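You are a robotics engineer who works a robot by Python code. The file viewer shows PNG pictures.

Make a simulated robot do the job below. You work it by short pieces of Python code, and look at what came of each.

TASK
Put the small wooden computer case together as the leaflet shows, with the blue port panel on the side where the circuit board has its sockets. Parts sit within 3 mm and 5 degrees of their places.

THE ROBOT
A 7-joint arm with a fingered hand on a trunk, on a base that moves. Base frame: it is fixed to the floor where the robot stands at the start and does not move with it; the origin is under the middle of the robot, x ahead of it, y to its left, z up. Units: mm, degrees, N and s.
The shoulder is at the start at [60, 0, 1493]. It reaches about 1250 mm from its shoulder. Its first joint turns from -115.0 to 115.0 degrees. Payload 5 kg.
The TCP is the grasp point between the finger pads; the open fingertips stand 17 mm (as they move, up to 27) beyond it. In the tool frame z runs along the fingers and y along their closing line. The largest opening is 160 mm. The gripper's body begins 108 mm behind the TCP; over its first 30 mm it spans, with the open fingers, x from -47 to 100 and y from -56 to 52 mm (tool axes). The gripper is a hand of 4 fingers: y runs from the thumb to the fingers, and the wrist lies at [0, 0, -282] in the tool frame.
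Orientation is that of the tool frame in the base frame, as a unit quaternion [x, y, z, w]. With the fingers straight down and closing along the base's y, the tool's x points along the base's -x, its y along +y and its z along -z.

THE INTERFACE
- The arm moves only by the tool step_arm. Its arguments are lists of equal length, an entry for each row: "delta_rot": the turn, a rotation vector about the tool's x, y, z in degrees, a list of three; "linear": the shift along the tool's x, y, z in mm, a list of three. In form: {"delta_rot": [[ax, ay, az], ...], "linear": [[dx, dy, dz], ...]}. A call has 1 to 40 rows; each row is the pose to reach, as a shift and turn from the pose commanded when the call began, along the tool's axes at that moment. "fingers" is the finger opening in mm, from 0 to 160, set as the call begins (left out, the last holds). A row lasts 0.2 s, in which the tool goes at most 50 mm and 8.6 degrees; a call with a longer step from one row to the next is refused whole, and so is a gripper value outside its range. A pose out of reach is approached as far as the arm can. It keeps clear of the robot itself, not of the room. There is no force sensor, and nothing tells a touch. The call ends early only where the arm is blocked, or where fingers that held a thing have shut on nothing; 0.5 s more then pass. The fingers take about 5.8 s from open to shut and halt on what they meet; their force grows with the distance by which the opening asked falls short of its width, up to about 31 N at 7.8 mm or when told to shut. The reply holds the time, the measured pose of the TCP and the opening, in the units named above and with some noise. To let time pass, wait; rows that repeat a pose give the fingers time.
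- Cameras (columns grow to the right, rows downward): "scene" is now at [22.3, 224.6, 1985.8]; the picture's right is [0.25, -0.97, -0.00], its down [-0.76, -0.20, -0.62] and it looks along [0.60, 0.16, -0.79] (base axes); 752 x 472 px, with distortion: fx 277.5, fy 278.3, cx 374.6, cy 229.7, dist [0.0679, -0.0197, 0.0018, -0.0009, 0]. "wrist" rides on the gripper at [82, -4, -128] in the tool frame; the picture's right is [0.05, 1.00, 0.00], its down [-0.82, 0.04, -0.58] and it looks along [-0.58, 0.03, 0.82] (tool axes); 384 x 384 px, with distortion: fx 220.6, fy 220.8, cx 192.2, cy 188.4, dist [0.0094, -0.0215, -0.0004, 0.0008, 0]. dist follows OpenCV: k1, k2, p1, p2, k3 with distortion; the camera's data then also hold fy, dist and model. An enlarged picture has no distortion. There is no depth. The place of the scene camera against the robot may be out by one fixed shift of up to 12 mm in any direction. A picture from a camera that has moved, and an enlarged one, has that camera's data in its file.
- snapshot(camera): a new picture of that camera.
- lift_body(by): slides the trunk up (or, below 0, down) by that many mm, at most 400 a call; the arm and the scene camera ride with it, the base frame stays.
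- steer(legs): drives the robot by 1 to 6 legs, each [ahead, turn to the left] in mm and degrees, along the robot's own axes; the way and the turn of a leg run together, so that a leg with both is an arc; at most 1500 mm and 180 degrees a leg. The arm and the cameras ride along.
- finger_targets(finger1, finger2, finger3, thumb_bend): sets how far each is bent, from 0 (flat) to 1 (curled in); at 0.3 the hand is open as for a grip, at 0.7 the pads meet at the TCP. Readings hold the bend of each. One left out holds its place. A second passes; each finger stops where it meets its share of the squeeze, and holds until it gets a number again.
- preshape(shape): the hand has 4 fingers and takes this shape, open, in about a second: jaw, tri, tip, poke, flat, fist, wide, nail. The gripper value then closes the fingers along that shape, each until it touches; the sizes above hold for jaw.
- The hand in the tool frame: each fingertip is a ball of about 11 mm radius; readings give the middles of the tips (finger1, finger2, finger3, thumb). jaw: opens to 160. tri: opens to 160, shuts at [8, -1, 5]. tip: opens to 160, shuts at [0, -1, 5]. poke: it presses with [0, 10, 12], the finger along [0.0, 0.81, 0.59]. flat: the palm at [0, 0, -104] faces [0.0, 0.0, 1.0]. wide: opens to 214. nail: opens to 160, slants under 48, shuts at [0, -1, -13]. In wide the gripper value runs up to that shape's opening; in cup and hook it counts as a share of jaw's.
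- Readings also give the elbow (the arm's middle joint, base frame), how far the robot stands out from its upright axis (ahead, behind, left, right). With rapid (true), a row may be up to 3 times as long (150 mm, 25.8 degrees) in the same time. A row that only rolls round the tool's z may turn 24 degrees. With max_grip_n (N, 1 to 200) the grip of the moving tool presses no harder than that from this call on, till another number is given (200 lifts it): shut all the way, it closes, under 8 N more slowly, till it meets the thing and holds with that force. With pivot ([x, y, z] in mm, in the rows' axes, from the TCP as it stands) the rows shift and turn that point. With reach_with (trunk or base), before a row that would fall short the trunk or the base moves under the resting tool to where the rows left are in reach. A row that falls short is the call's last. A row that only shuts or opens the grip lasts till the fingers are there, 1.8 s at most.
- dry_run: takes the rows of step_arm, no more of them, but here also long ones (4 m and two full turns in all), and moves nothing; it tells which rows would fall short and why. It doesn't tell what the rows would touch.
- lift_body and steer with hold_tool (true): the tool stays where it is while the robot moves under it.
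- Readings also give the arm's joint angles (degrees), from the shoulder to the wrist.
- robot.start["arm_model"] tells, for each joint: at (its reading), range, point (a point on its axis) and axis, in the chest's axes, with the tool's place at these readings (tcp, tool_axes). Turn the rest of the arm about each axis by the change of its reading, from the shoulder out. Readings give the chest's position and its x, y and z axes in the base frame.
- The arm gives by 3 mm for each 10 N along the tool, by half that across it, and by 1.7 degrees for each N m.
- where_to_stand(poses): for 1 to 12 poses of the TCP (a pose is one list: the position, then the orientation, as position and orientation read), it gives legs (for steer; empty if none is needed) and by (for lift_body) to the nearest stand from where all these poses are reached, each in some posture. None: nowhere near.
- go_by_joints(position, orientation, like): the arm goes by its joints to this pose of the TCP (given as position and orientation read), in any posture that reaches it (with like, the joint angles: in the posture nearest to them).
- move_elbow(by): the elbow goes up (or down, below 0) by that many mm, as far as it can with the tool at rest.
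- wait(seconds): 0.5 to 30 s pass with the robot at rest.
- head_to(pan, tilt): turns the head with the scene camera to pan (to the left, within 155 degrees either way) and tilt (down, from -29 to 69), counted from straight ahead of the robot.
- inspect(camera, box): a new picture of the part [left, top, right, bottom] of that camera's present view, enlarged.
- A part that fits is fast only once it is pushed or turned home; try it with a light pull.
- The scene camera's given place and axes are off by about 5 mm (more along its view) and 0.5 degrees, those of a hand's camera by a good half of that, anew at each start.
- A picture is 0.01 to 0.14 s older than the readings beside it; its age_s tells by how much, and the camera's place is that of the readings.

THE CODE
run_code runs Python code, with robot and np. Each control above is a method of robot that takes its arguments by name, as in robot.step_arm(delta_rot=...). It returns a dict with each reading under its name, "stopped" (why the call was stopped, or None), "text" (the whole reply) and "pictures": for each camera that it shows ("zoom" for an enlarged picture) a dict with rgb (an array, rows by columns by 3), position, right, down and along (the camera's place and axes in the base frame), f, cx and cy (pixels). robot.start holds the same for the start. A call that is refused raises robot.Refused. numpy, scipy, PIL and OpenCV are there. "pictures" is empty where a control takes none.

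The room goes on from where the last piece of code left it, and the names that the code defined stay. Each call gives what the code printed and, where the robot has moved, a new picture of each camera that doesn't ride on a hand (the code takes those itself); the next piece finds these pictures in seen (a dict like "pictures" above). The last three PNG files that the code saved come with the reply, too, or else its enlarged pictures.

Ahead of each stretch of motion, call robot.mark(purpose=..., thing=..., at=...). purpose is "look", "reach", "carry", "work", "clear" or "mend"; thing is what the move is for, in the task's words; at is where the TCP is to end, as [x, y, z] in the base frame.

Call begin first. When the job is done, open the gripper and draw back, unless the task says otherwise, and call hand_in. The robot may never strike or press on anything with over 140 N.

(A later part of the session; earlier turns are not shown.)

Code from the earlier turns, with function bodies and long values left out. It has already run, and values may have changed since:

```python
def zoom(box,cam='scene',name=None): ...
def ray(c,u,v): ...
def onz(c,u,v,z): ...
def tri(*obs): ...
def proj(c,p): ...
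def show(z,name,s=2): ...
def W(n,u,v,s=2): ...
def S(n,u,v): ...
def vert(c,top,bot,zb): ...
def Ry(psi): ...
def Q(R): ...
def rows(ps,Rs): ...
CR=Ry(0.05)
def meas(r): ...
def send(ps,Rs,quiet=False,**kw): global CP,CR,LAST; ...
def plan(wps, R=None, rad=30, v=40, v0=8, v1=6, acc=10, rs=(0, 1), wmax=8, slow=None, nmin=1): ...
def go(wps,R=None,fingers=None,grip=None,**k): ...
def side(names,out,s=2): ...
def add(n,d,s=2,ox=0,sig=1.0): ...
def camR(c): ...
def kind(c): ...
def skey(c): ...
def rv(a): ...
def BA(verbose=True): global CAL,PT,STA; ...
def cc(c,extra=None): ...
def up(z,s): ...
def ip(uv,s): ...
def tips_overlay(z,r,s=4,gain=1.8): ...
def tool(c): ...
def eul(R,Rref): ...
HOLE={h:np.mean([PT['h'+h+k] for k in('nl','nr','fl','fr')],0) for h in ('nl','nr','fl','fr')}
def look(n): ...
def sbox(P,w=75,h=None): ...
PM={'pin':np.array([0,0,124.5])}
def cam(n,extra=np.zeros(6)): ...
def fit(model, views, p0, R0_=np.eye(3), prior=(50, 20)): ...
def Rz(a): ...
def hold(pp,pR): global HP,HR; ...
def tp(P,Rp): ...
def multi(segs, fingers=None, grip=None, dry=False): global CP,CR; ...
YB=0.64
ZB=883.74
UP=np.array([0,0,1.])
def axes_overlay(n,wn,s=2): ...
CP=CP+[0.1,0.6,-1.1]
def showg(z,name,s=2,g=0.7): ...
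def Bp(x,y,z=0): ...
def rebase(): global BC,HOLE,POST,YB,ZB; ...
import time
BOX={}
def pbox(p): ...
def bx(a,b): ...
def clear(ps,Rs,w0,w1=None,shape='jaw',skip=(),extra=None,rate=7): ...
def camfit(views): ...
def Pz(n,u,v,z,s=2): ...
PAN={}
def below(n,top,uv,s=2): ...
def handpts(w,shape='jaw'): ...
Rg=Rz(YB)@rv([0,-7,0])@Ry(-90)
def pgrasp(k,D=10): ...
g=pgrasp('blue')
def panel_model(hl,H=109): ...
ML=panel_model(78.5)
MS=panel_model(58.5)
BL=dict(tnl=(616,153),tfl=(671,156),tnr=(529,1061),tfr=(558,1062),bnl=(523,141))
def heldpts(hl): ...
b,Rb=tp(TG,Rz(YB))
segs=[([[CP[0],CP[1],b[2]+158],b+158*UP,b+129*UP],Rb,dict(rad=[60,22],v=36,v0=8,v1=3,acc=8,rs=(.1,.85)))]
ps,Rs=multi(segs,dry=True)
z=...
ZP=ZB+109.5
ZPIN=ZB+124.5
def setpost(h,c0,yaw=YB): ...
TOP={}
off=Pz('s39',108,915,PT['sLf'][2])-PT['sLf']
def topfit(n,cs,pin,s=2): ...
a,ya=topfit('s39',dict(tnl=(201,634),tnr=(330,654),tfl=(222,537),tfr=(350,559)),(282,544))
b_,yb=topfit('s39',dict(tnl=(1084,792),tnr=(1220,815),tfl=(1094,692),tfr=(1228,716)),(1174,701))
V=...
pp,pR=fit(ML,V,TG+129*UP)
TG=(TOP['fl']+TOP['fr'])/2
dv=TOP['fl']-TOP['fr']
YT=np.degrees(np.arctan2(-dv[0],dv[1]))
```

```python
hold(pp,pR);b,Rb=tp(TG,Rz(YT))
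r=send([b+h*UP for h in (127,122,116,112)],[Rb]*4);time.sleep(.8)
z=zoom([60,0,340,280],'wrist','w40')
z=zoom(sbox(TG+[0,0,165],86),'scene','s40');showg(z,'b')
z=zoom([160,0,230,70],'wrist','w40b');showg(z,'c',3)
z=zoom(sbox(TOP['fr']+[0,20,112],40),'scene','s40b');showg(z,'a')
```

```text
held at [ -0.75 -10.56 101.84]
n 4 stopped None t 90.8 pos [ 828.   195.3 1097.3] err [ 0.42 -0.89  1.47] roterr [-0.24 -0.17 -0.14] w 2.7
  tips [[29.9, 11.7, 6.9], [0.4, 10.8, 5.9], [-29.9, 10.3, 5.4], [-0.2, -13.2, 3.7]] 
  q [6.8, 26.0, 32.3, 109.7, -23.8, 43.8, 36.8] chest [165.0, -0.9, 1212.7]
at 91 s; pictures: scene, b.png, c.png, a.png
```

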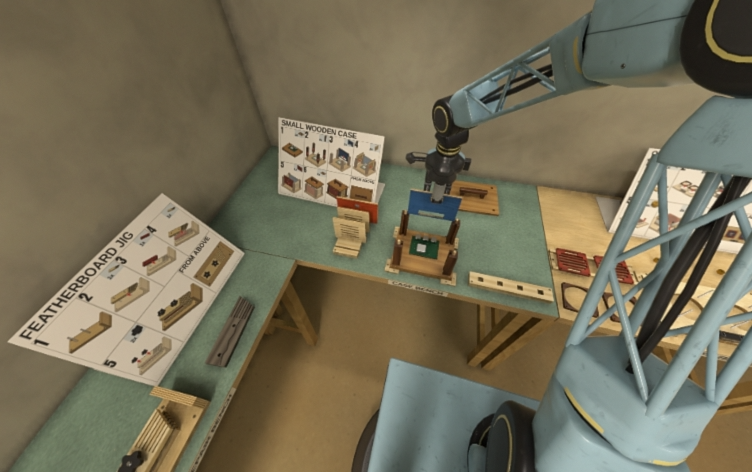

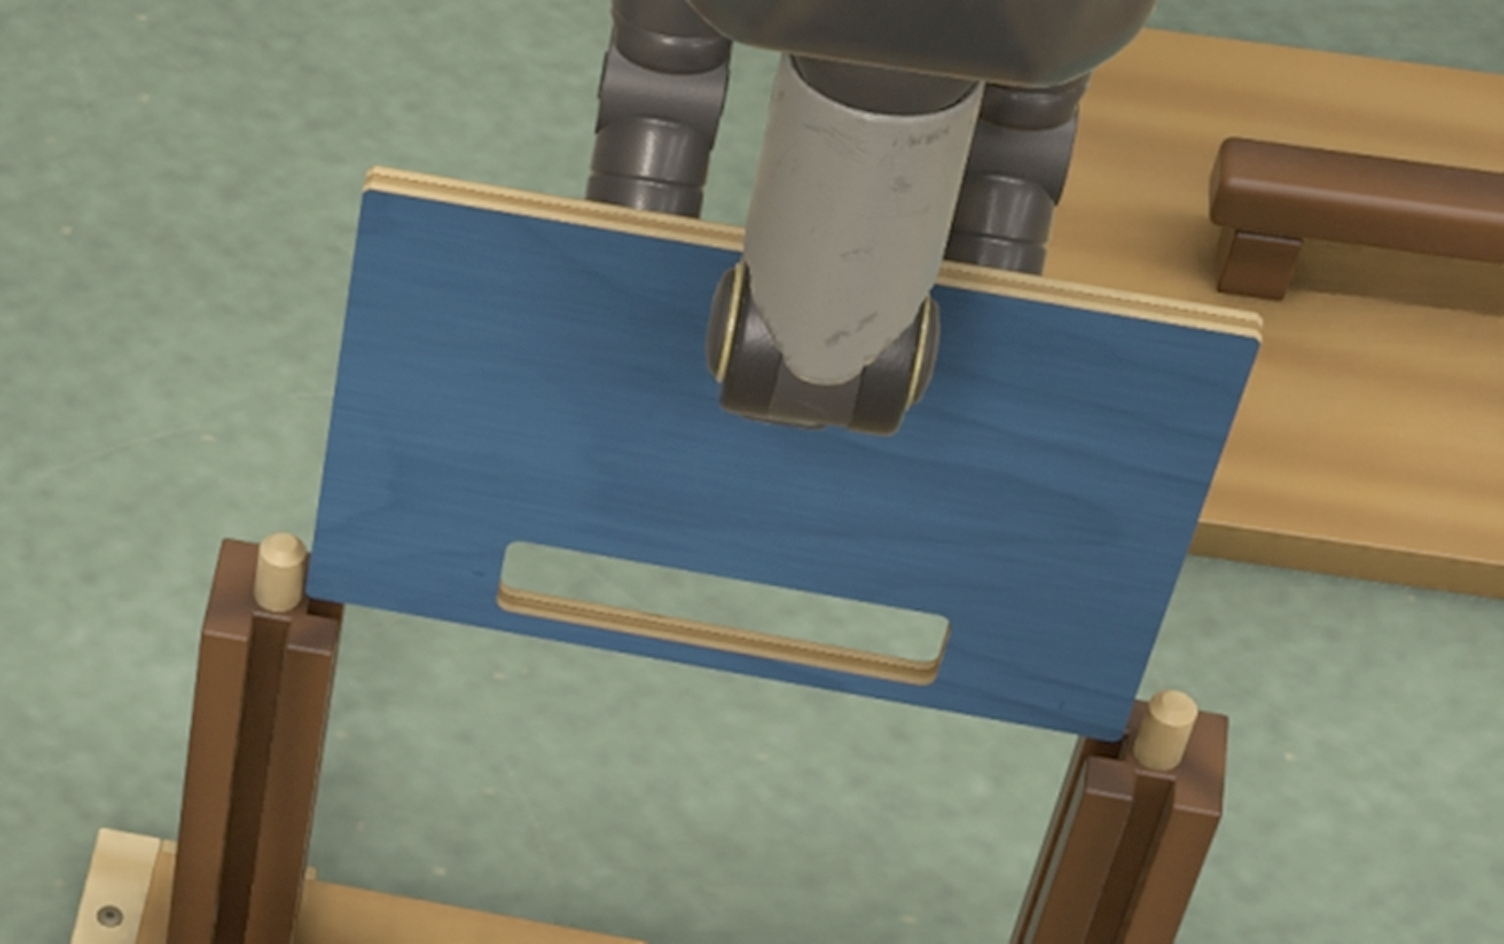

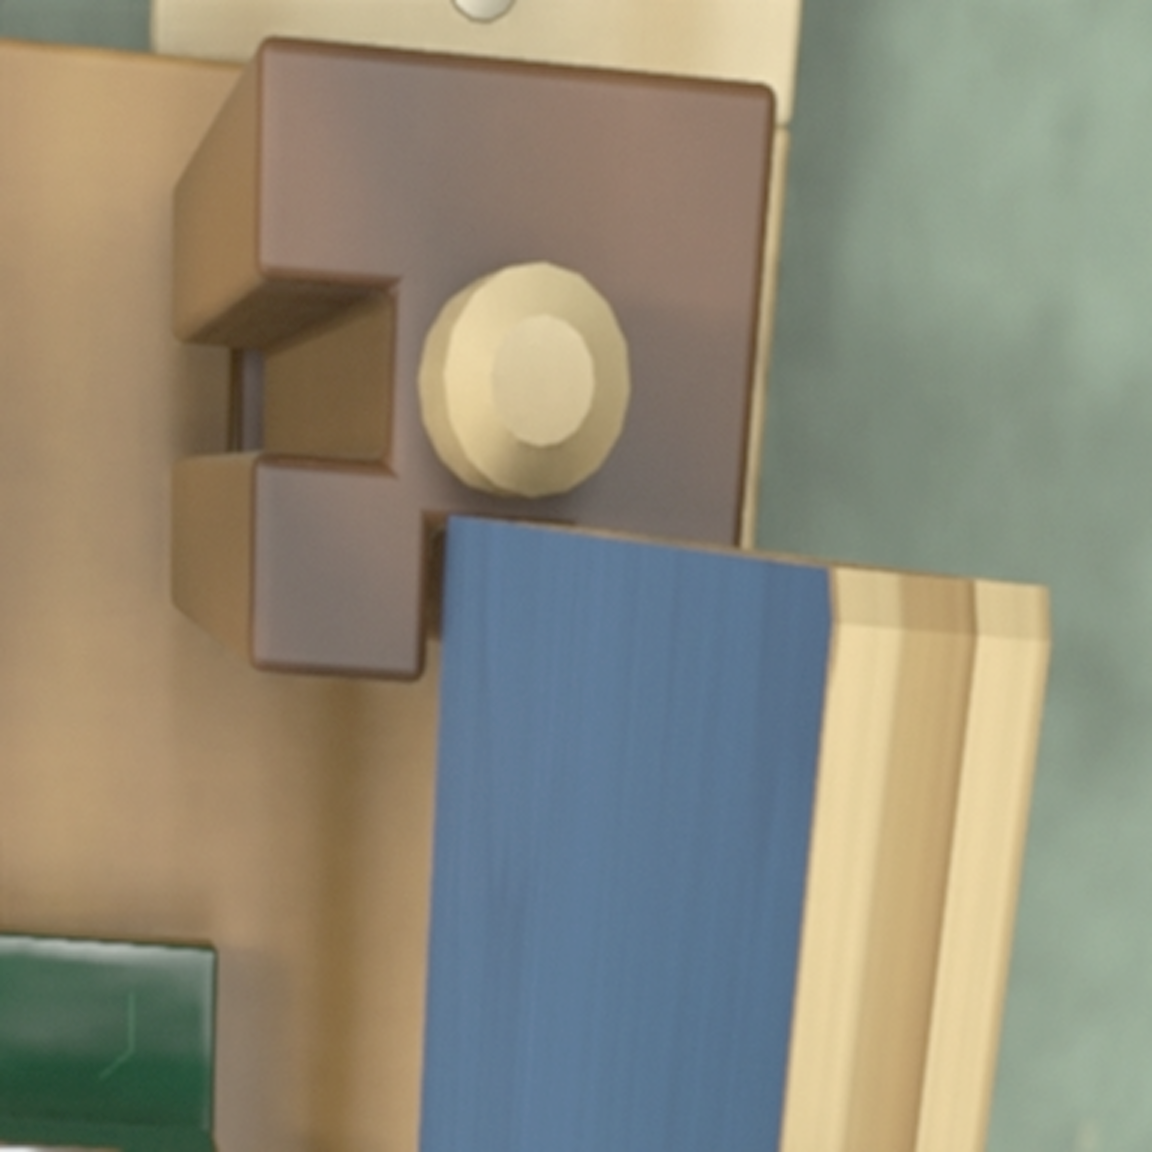

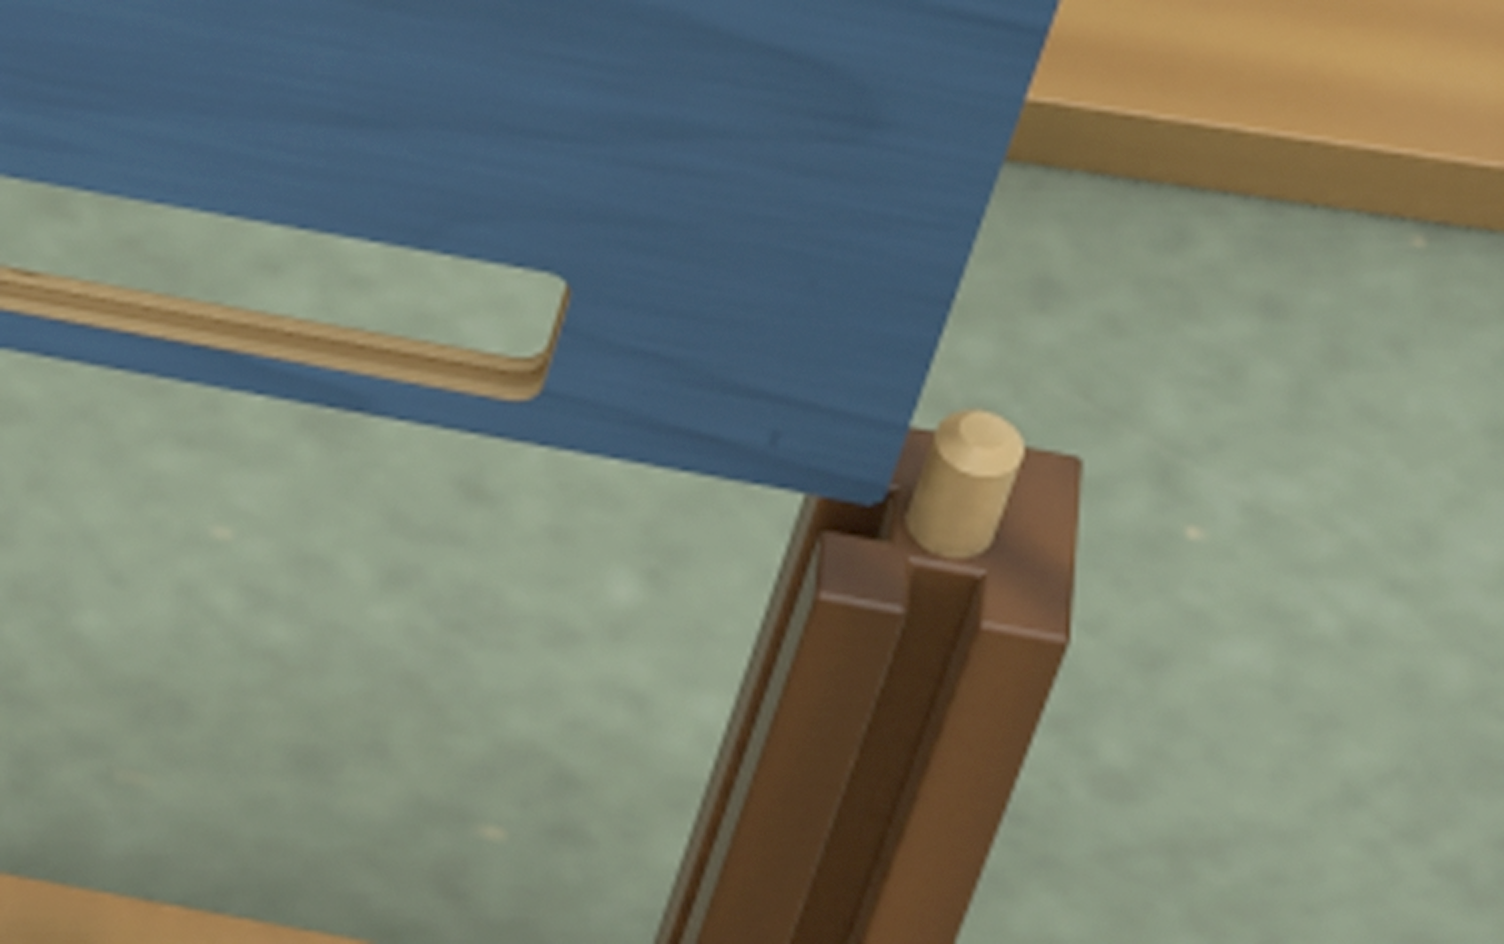

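```python
V=[('w40',3,0,dict(tnr=(529,1061),tfr=(558,1062)),{}),
('w40b',3,0,dict(tnl=(835,568),tfl=(1053,586),bnl=(448,514)),dict(flpin=(544,381),fltnr=(250,670),fltfl=(776,86),fltnl=(261,34),qpcb=(217,946))),
('s40',2,0,dict(tnl=(361,188),tfl=(368,164),tnr=(1260,339),tfr=(1264,314),bnl=(306,596),bnr=(1122,742)),dict(flpin=(283,544),frpin=(1175,701),fltnl=(202,634),frtnr=(1221,815),sLf=(109,915)))]
pp,pR=fit(ML,V,TG+112*UP);d=pp-TG;print('off',d)
if np.abs(d[:2]).max()<1.5:
    b=CP-d*[1,1,0];seat=b-d[2]*UP
    r=send([b-[0,0,.3],seat+109*UP,seat+105*UP],[CR]*3);time.sleep(.6)
    z=zoom([60,0,340,280],'wrist','w41');z=zoom([160,0,230,70],'wrist','w41b');side(['w41b','w41'],'a')
    z=zoom(sbox(TG+[0,0,165],86),'scene','s41');showg(z,'b')
```

```text
pose [829.24 196.51 995.19] rot [ 0.06 -0.33  0.7 ] sd [0.17 0.08 0.28 0.06 0.07 0.08]
 cam [[-0.17, 0.24, -0.02, -0.02, -0.01, -0.0], [0.49, 0.83, -0.32, -0.07, -0.02, 0.06]] 
 res [ 0.2  3.1 -0.2  1.7  0.2 -0.2  0.1  0.4  0.3 -0.1 -1.9 -0.8  0.6 -3.2 -0.4  0.7  0.7  1.3 -0.  -0.2 -0.1  0.9 -1.5  1.8  1.8 -0.5 -0.2  0.2 -1.5  0.5 -1.2
  0.   0.3 -0.6  0.7  0.1 -0.6 -2.2  0.8 -0.3  0.9  0.5]
off [  0.05   1.06 113.73]
n 3 stopped None t 91.7 pos [ 827.6  194.1 1086.9] err [ 0.07 -1.03 -0.2 ] roterr [-0.24 -0.17 -0.14] w 2.7
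  tips [[29.9, 11.7, 6.9], [0.4, 10.8, 5.9], [-29.9, 10.3, 5.4], [-0.2, -13.2, 3.7]] 
  q [6.5, 26.6, 31.8, 110.2, -24.3, 42.8, 37.2] chest [165.1, -0.8, 1212.7]
at 92 s; pictures: scene, a.png, b.png
```

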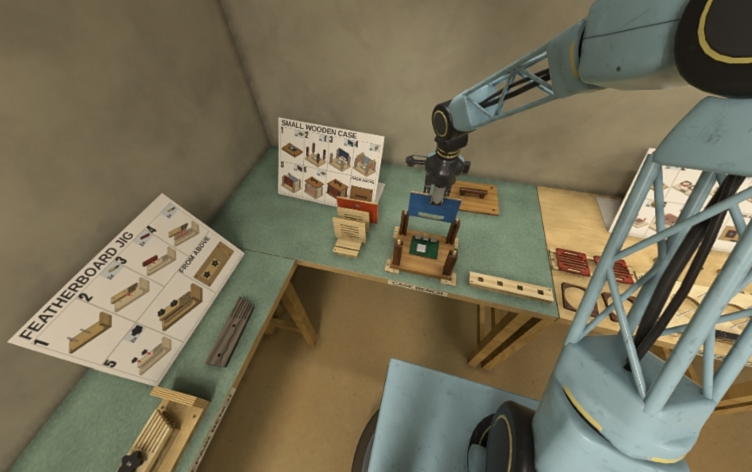

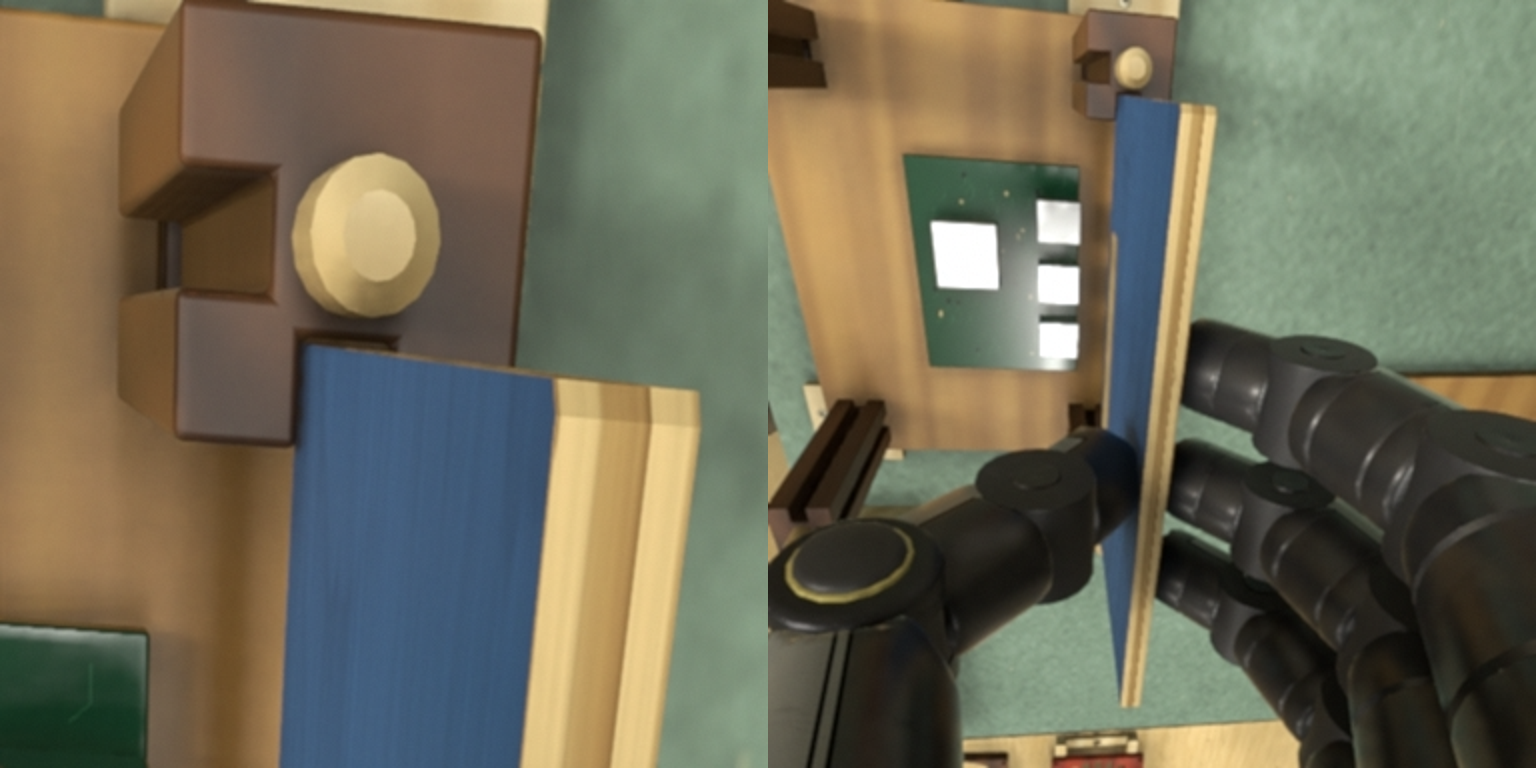

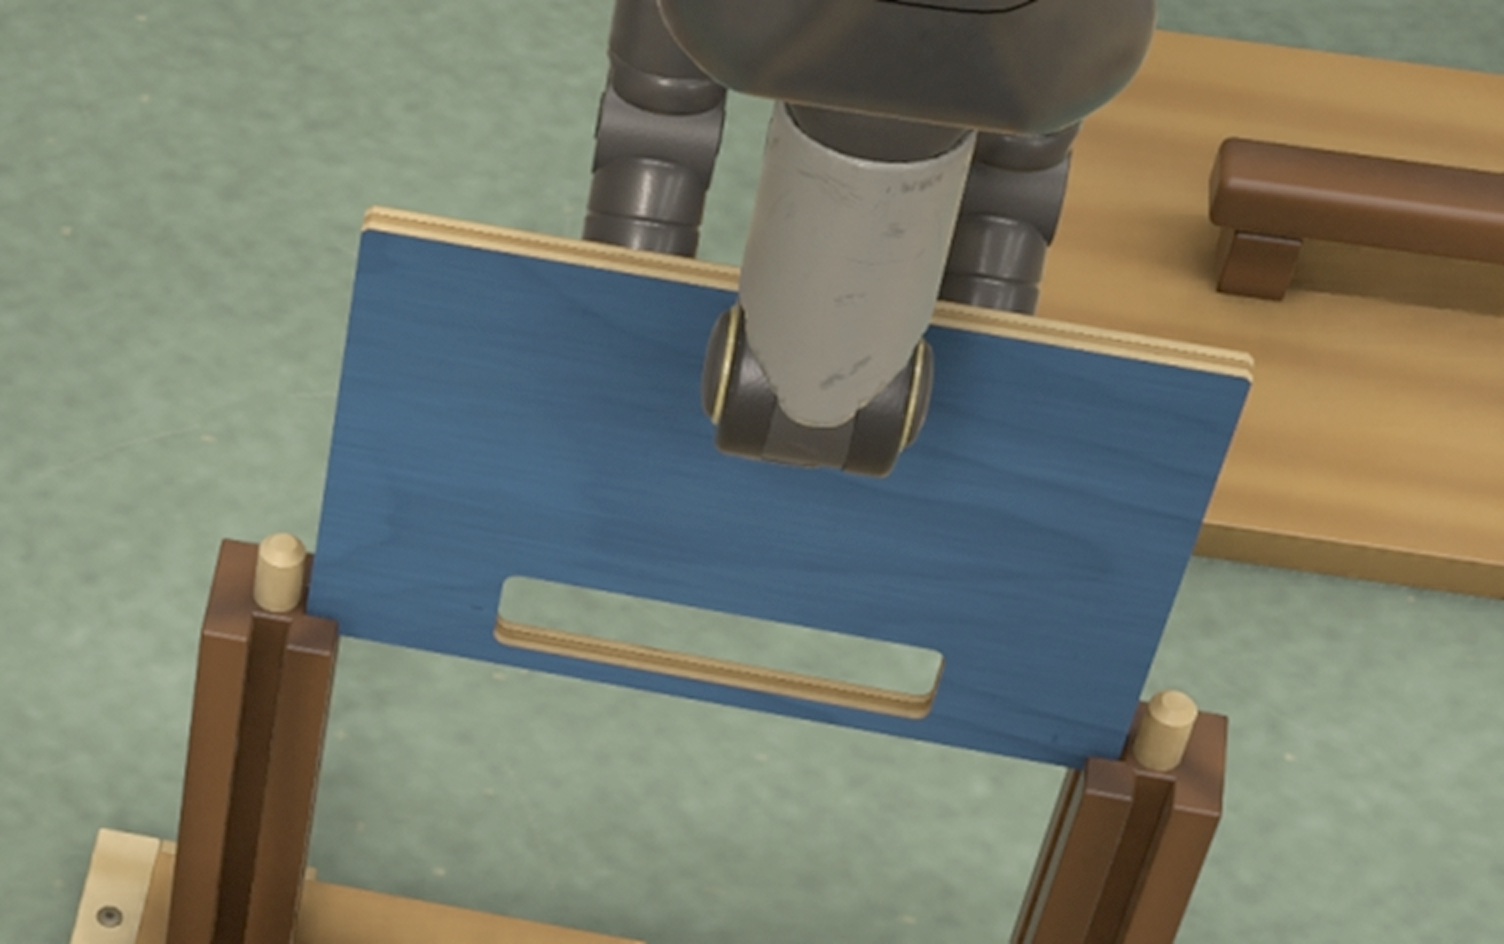

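```python
r=go([seat+[.6,0,-1.2]],rv([0,.25,0])@CR,v=20,v0=8,v1=4,acc=6);time.sleep(.5)
z=zoom([60,0,340,280],'wrist','w42');z=zoom([160,0,260,100],'wrist','w42b');side(['w42b','w42'],'a')
z=zoom(sbox(TG+[0,0,65],86),'scene','s42');showg(z,'b')
```

```text
n 7 stopped None t 93.4 pos [828.3 194.2 982.5] err [ 0.17 -0.93  1.6 ] roterr [ 0.09 -0.09 -0.21] w 2.9
  tips [[30.5, 12.2, 6.5], [-0.6, 10.8, 5.0], [-29.9, 10.3, 5.4], [0.1, -13.1, 2.9]] 
  q [2.0, 34.7, 26.2, 112.8, -31.5, 32.7, 43.6] chest [164.7, -0.8, 1213.0]
at 93 s; pictures: scene, a.png, b.png
```

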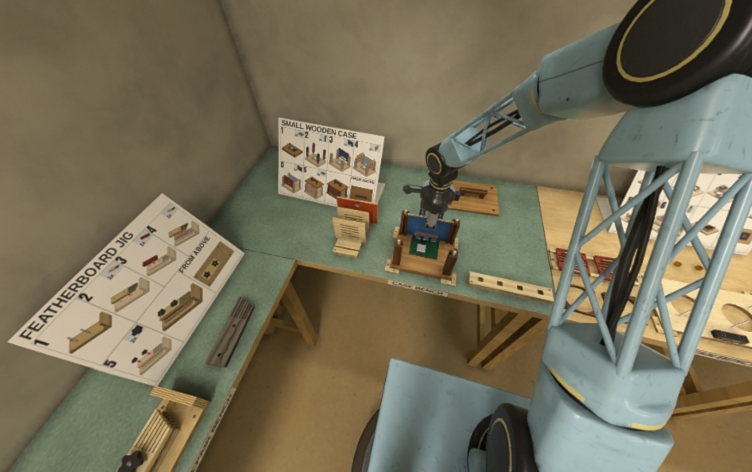

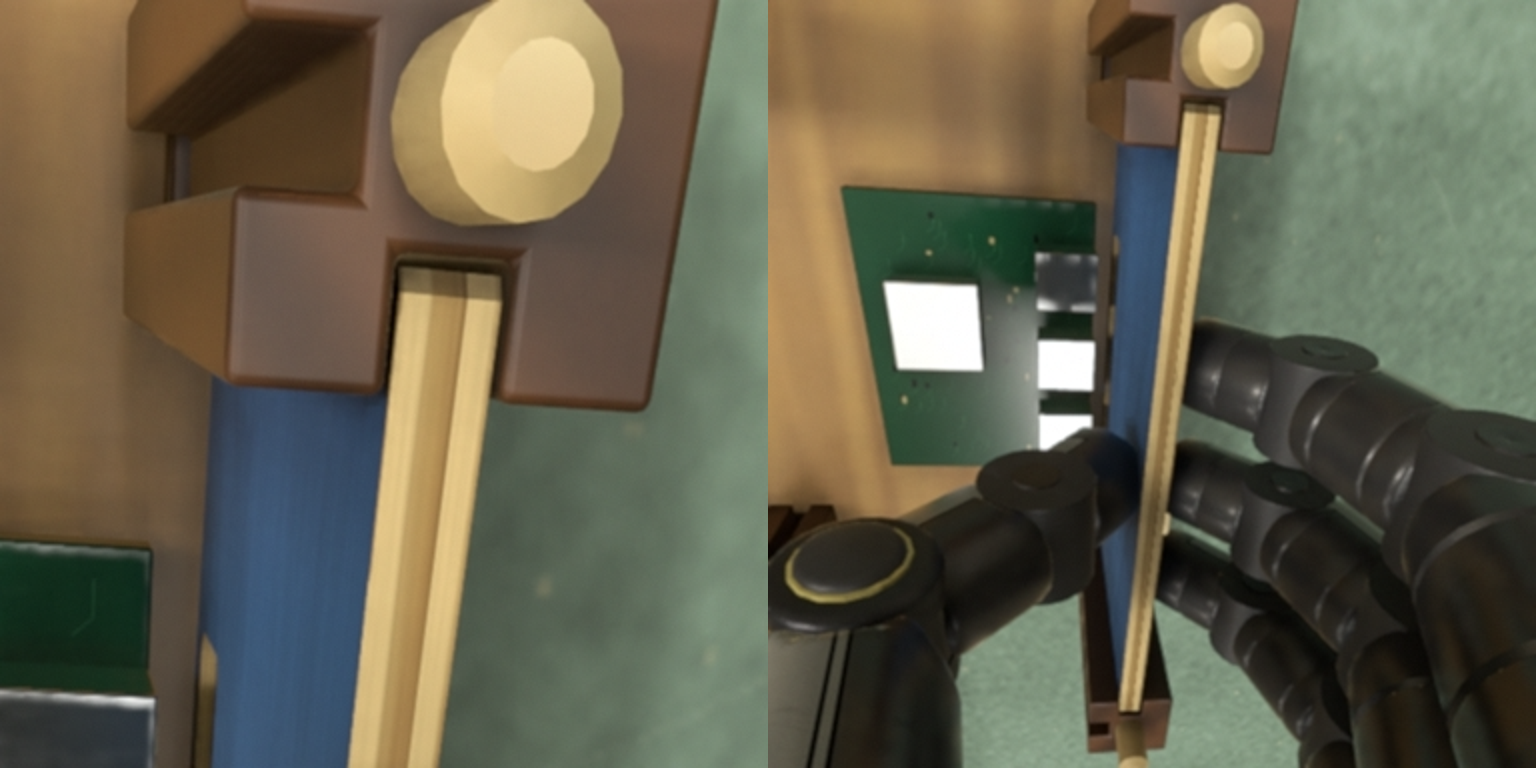

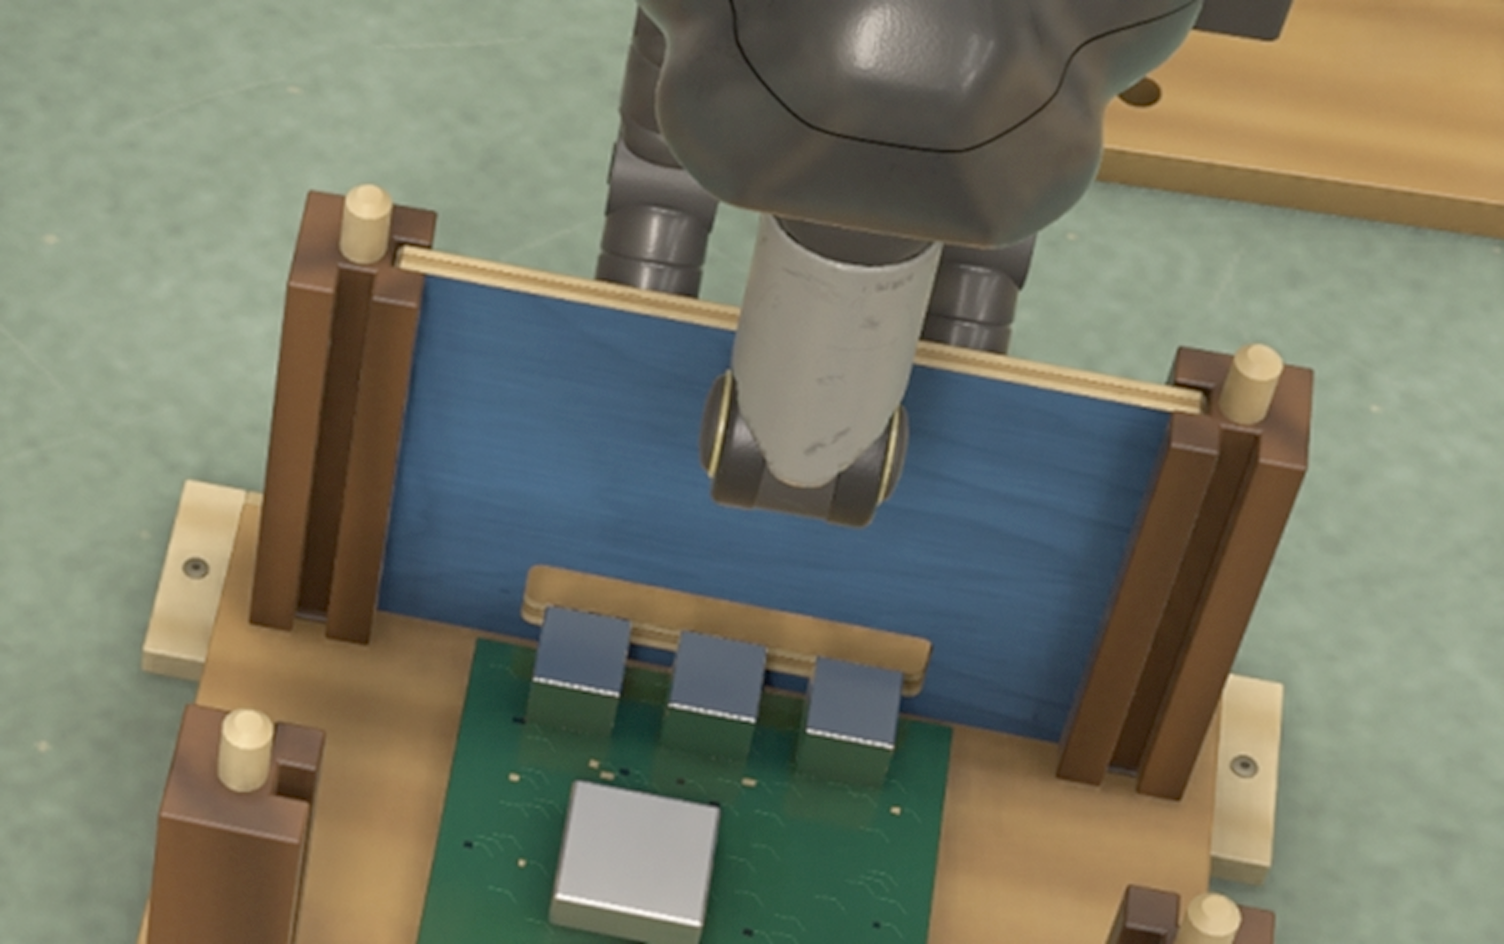

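```python
robot.mark(purpose='clear',thing='blue port panel',at=(CP+[0,0,60]).tolist())
r=send([CP],[CR],fingers=14)
BOX['blue']=bx(TG-[4,72,0],TG+[4,72,109])
g=pgrasp('s1')+[-2.1,0,-1.1]
segs=[([CP+[0,0,66],g+[-1,0,72],g+[-.8,0,0]],Rg,dict(rad=[32,36],rs=(.15,.8),v1=4))]
ps,Rs=multi(segs,dry=True)
if clear(ps,Rs,14,14)>0 and r['gripper_width']>11:
    robot.mark(purpose='reach',thing='first side panel',at=g.tolist())
    r=multi(segs);time.sleep(.5)
    z=zoom([60,0,340,280],'wrist','w43');show(z,'a',3)
```

```text
n 1 stopped None t 94.8 pos [829.  194.6 981.8] err [ 0.87 -0.53  0.9 ] roterr [ 0.09 -0.09 -0.21] w 13.4
  tips [[30.1, 16.9, 7.1], [0.3, 16.8, 6.2], [-29.8, 16.7, 6.9], [0.2, -19.1, 3.7]] 
  q [2.0, 34.8, 26.1, 112.8, -31.6, 32.6, 43.6] chest [165.0, -0.8, 1212.8]
13 every row is in reach
fingertips at the last pose, as now bent (base frame): [[778.0, 494.0, 964.0], [778.0, 464.0, 965.0], [778.0, 434.0, 964.0], [742.0, 464.0, 962.0]]
clear {'fl': (23.1, 5), 'blue': (1.0, 0), 's1': (0.6, 11), 's2': (2.4, 12), 'fr': (31.7, 0)}
n 13 stopped None t 97.9 pos [760.3 463.8 969.7] err [ 1.15 -0.99  1.95] roterr [-0.21 -0.14  0.04] w 13.4
  tips [[30.1, 16.9, 7.1], [1.0, 17.2, 6.9], [-29.8, 16.7, 6.9], [0.2, -19.1, 3.7]] 
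  q [-24.8, 42.1, 24.9, 100.1, -34.0, 40.3, 68.3] chest [164.9, -0.6, 1213.0]
at 98 s; pictures: scene, a.png
```

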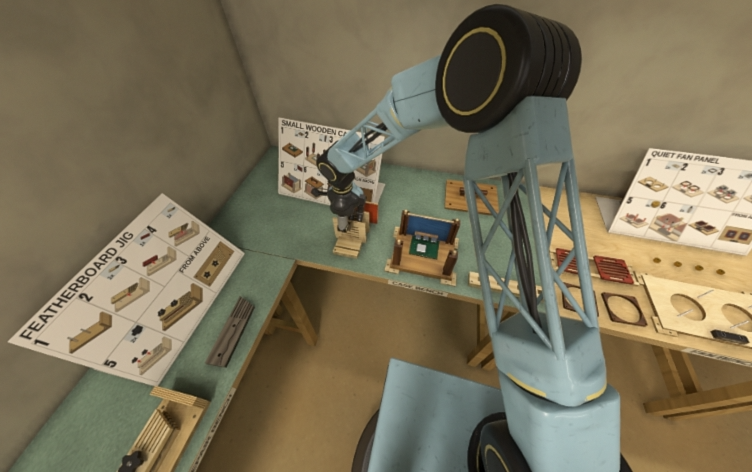

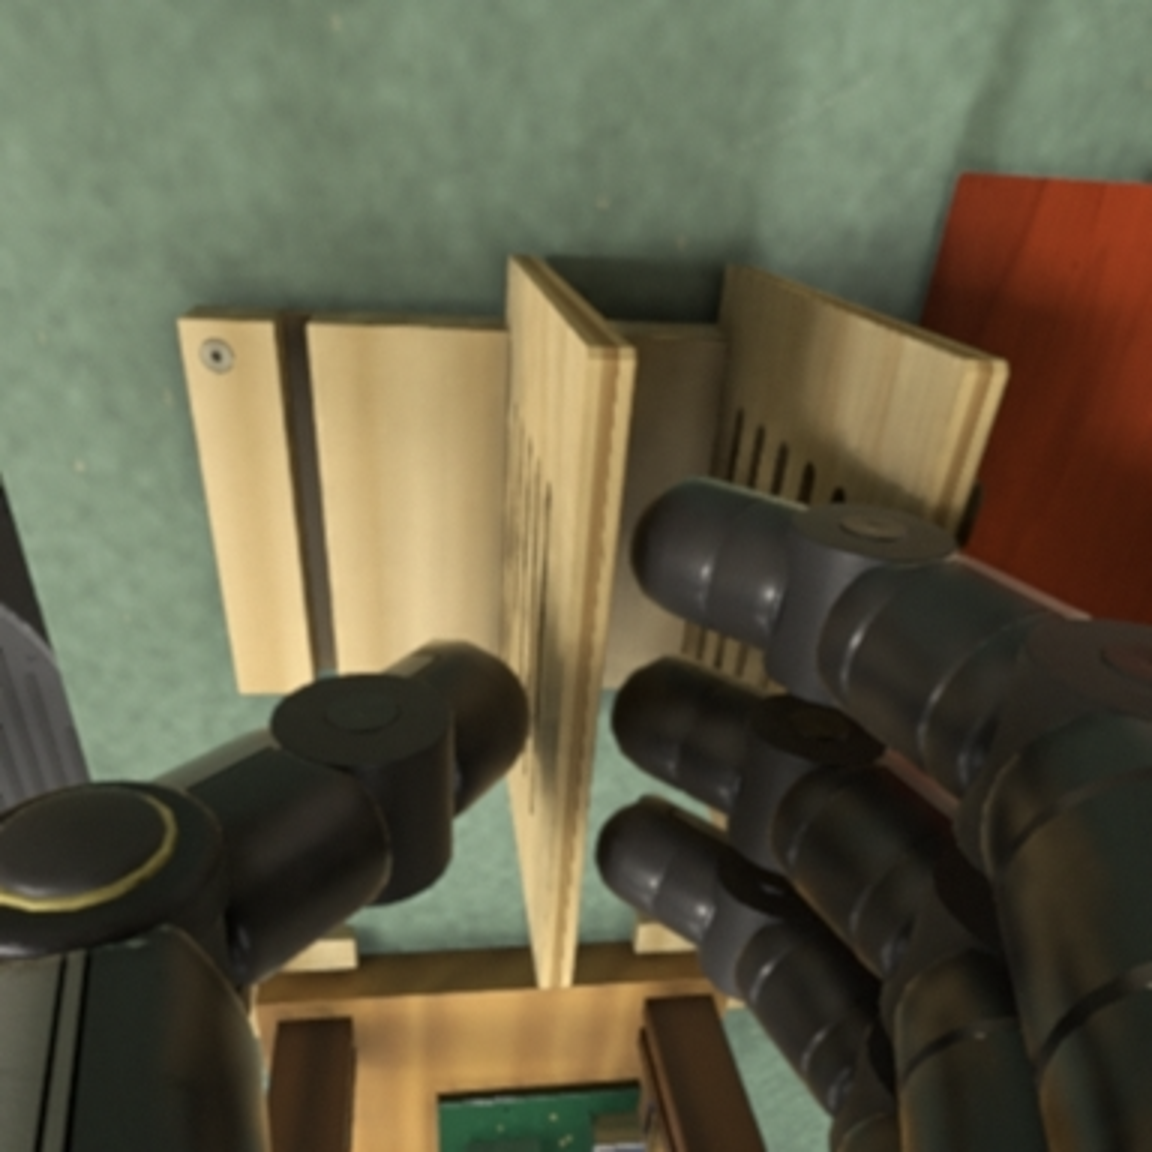

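```python
b=CP+[-.2,0,-1.2]
r=send([b]*3,[CR]*3,fingers=0,max_grip_n=18)
robot.mark(purpose='carry',thing='first side panel',at=(Bp(0,-85,101)).tolist())
r=send([b+[0,0,d] for d in (3,9,17,27,36)],[CR]*5);time.sleep(.6)
z=zoom([60,0,340,280],'wrist','w44');show(z,'a',3)
z=zoom(sbox(g-[15,0,15],80),'scene','s44');show(z,'b')
```

```text
n 3 stopped None t 99.0 pos [759.4 464.  966.7] err [ 0.45 -0.79  0.15] roterr [-0.21 -0.14  0.04] w 1.5
  tips [[30.0, 10.0, 6.2], [-0.1, 9.8, 7.0], [-30.2, 9.4, 5.9], [0.4, -14.0, 4.2]] 
  q [-24.9, 42.3, 24.7, 100.0, -34.0, 40.1, 68.4] chest [164.9, -0.7, 1213.0]
n 5 stopped None t 100.5 pos [ 759.3  463.  1002.3] err [ 0.35 -1.79 -0.25] roterr [-0.21 -0.14  0.04] w 1.5
  tips [[30.0, 10.0, 6.2], [-0.1, 9.8, 7.0], [-30.2, 9.4, 5.9], [0.4, -14.0, 4.2]] 
  q [-24.0, 39.5, 26.1, 99.7, -31.9, 42.9, 66.6] chest [165.1, -0.6, 1213.0]
at 100 s; pictures: scene, a.png, b.png
```

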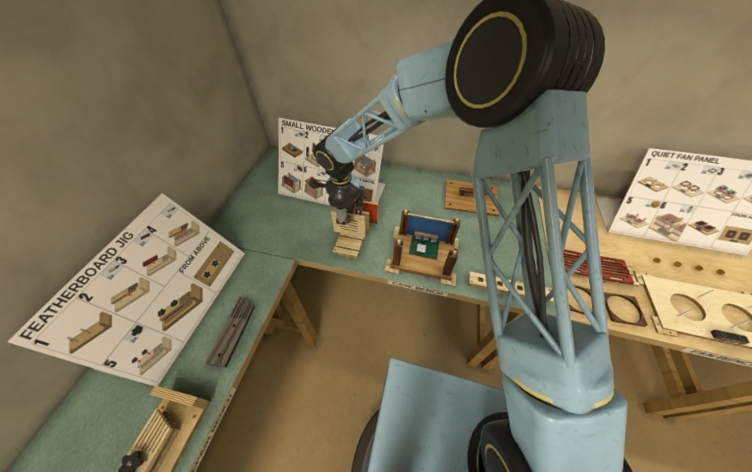

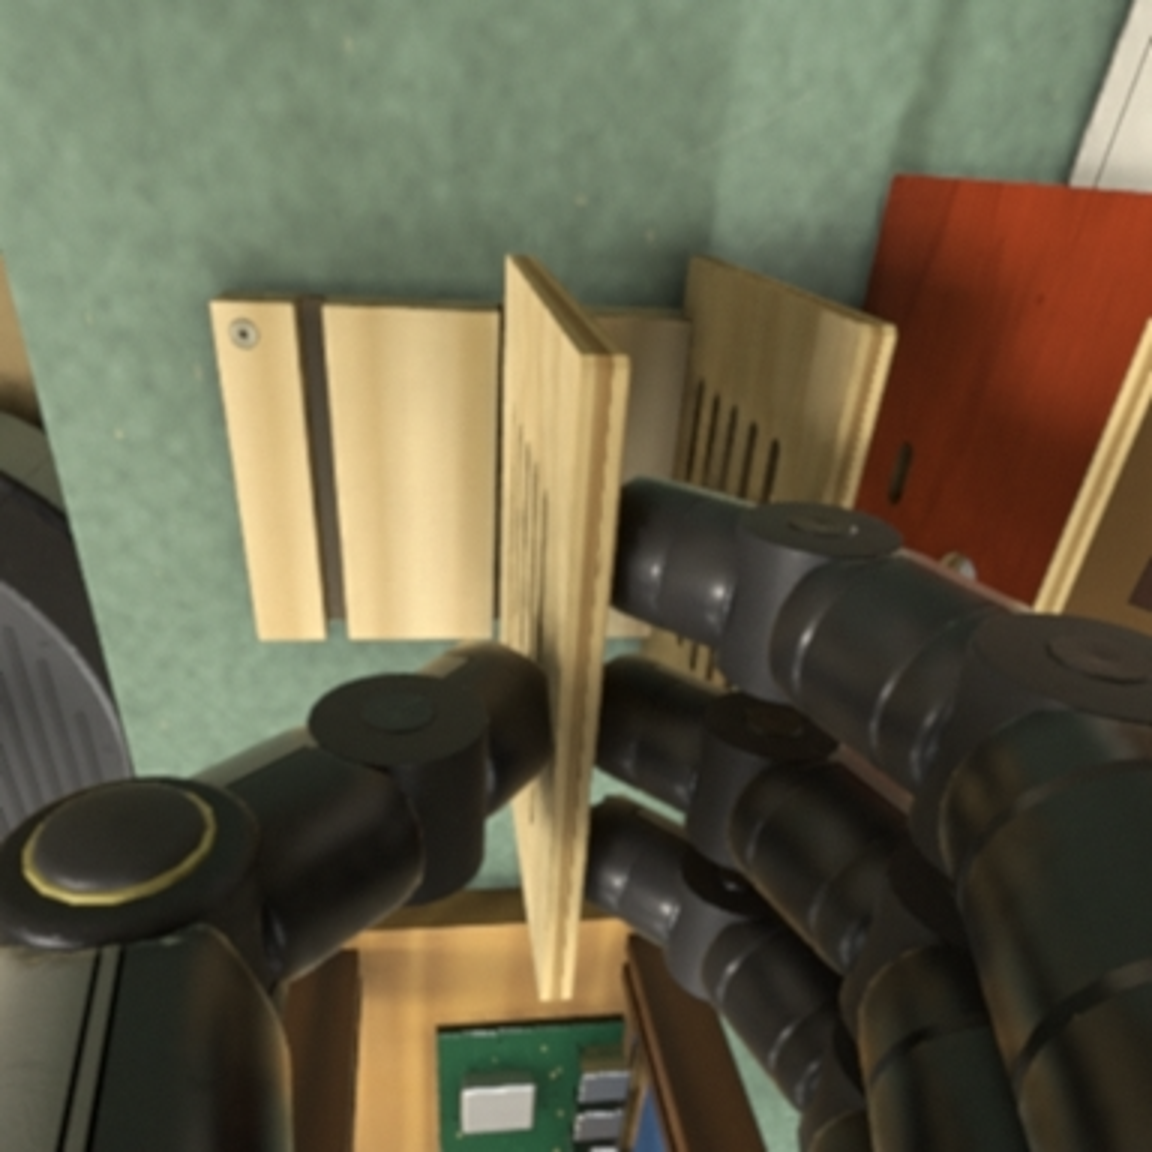

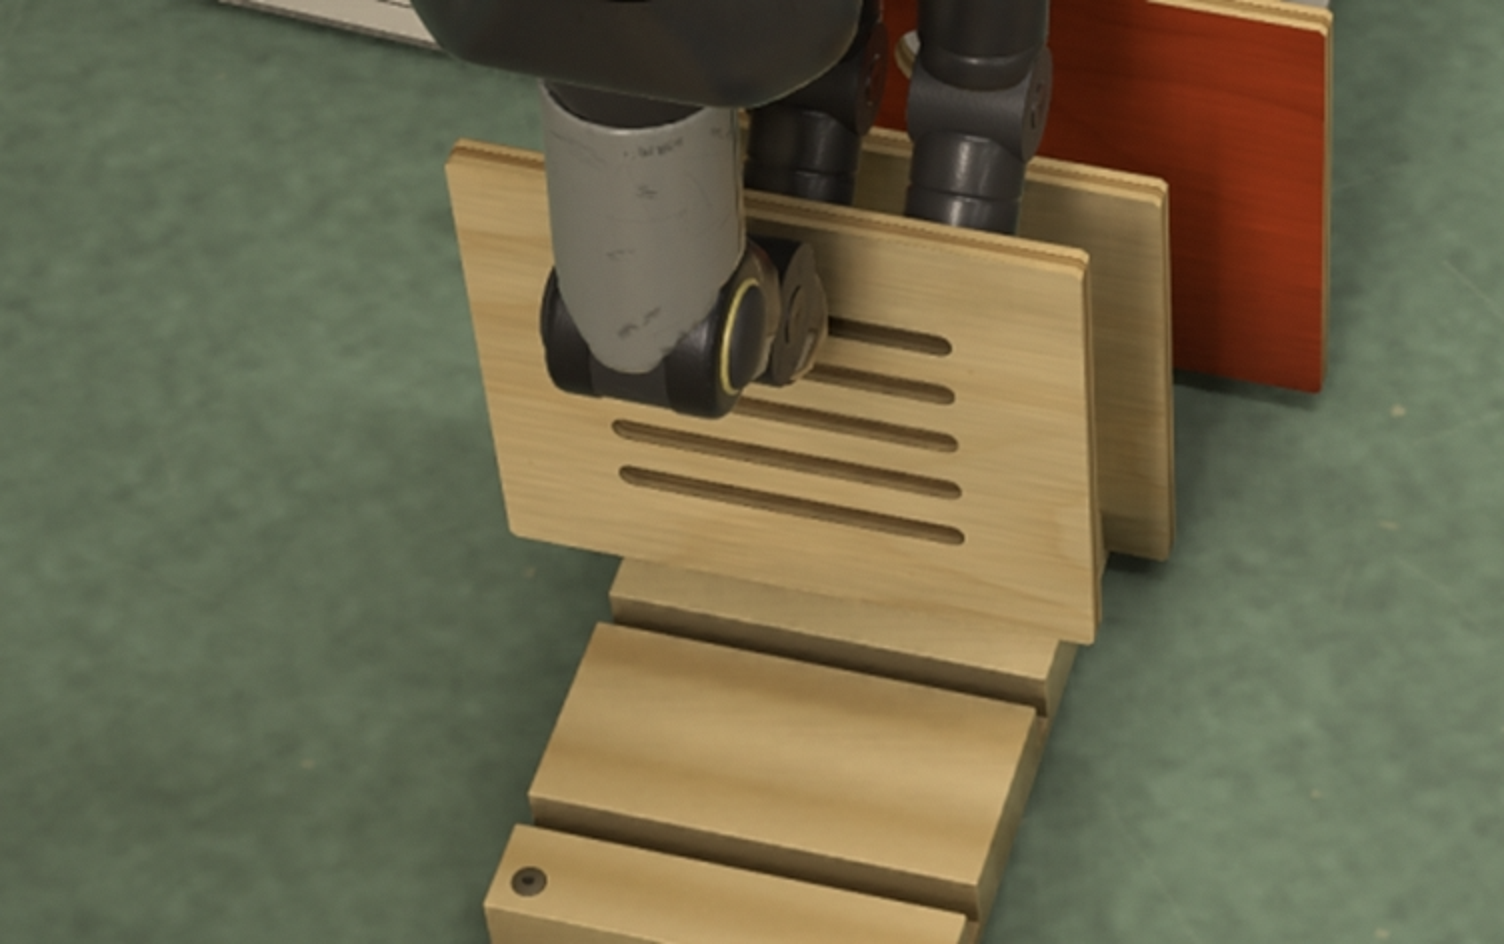

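```python
SP=dict(tnl=(584,353),tfl=(631,356),tnr=(542,999),tfr=(572,1000),bnl=(507,252),bfl=(532,254))
V=[('w44',3,0,SP,dict(ps=(243,333),prc=(210,299))),
('s44',2,0,dict(tnl=(444,163),tfl=(456,138),tnr=(1080,276),tfr=(1088,249),bnl=(510,534),bnr=(1094,646)),dict(ps=(528,881),prc=(484,905)))]
pp,pR=fit(MS,V,PAN['s1']-73*UP);hold(pp,pR)
INH=(cam('w44'),pp,pR)
setpost('nr',HOLE['nr']+[-.2,.15,0]);setpost('nl',HOLE['nl']+[-.4,-.45,0])
def between(a,b):
    dv=TOP[a]-TOP[b];return (TOP[a]+TOP[b])/2,np.degrees(np.arctan2(-dv[0],dv[1]))
TG,YT=between('nr','fr');b,Rb=tp(TG,Rz(YT));print(TG,YT,b)
segs=[([[CP[0],CP[1],b[2]+158],b+158*UP,b+128*UP],Rb,dict(rad=[50,22],v=36,v0=8,v1=3,acc=8,rs=(.2,.92)))]
ps,Rs=multi(segs,dry=True)
if clear(ps,Rs,4,4,skip=('s1',),extra=heldpts(58.5))>3:
    r=multi(segs);time.sleep(.8)
    z=zoom([60,0,340,280],'wrist','w45');show(z,'a',3)
    z=zoom(sbox(TG+[0,0,160],100),'scene','s45');showg(z,'b')
    z=zoom([160,25,230,95],'wrist','w45b');showg(z,'c',3,.85)
```

```text
pose [760.63 465.91 901.81] rot [ 0.35 -0.31  1.36] sd [0.3  0.21 0.36 0.09 0.12 0.11]
 cam [[-0.16, 0.01, -0.11, -0.0, -0.01, 0.0], [0.28, 0.07, -0.79, -0.01, 0.04, -0.02]] 
 res [-0.6  0.3  0.6 -0.7  0.1  1.6  0.2 -0.1  0.2 -0.2  1.6 -0.8 -0.4  0.  -1.   0.7 -0.6 -0.8 -1.7 -0.3  0.8 -0.1  1.1  1.3  0.3  1.7  0.3 -0.   0.2 -0.3 -1.2
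 -1. ]
held at [  1.1  -10.59 100.19]
[764.96 109.7  881.46] 90.53414456912577 [765.45 108.55 982.21]
19 every row is in reach
fingertips at the last pose, as now bent (base frame): [[736.0, 118.0, 1106.0], [766.0, 118.0, 1105.0], [796.0, 118.0, 1107.0], [766.0, 94.0, 1106.0]]
clear {'fl': (39.3, 9), 'blue': (23.1, 18), 's2': (33.4, 0), 'nl': (34.7, 12), 'nr': (4.8, 18), 'fr': (4.8, 18)}
n 19 stopped None t 104.6 pos [ 765.4  107.2 1110.8] err [-0.05 -1.35  0.59] roterr [-0.03  0.25 -0.21] w 1.3
  tips [[30.0, 10.0, 6.2], [-0.1, 9.8, 7.0], [-30.2, 9.4, 5.9], [0.4, -14.0, 4.2]] 
  q [41.5, 28.7, 61.6, 117.4, -25.3, 48.7, -56.4] chest [165.0, -1.0, 1212.3]
at 105 s; pictures: scene, a.png, b.png, c.png
```

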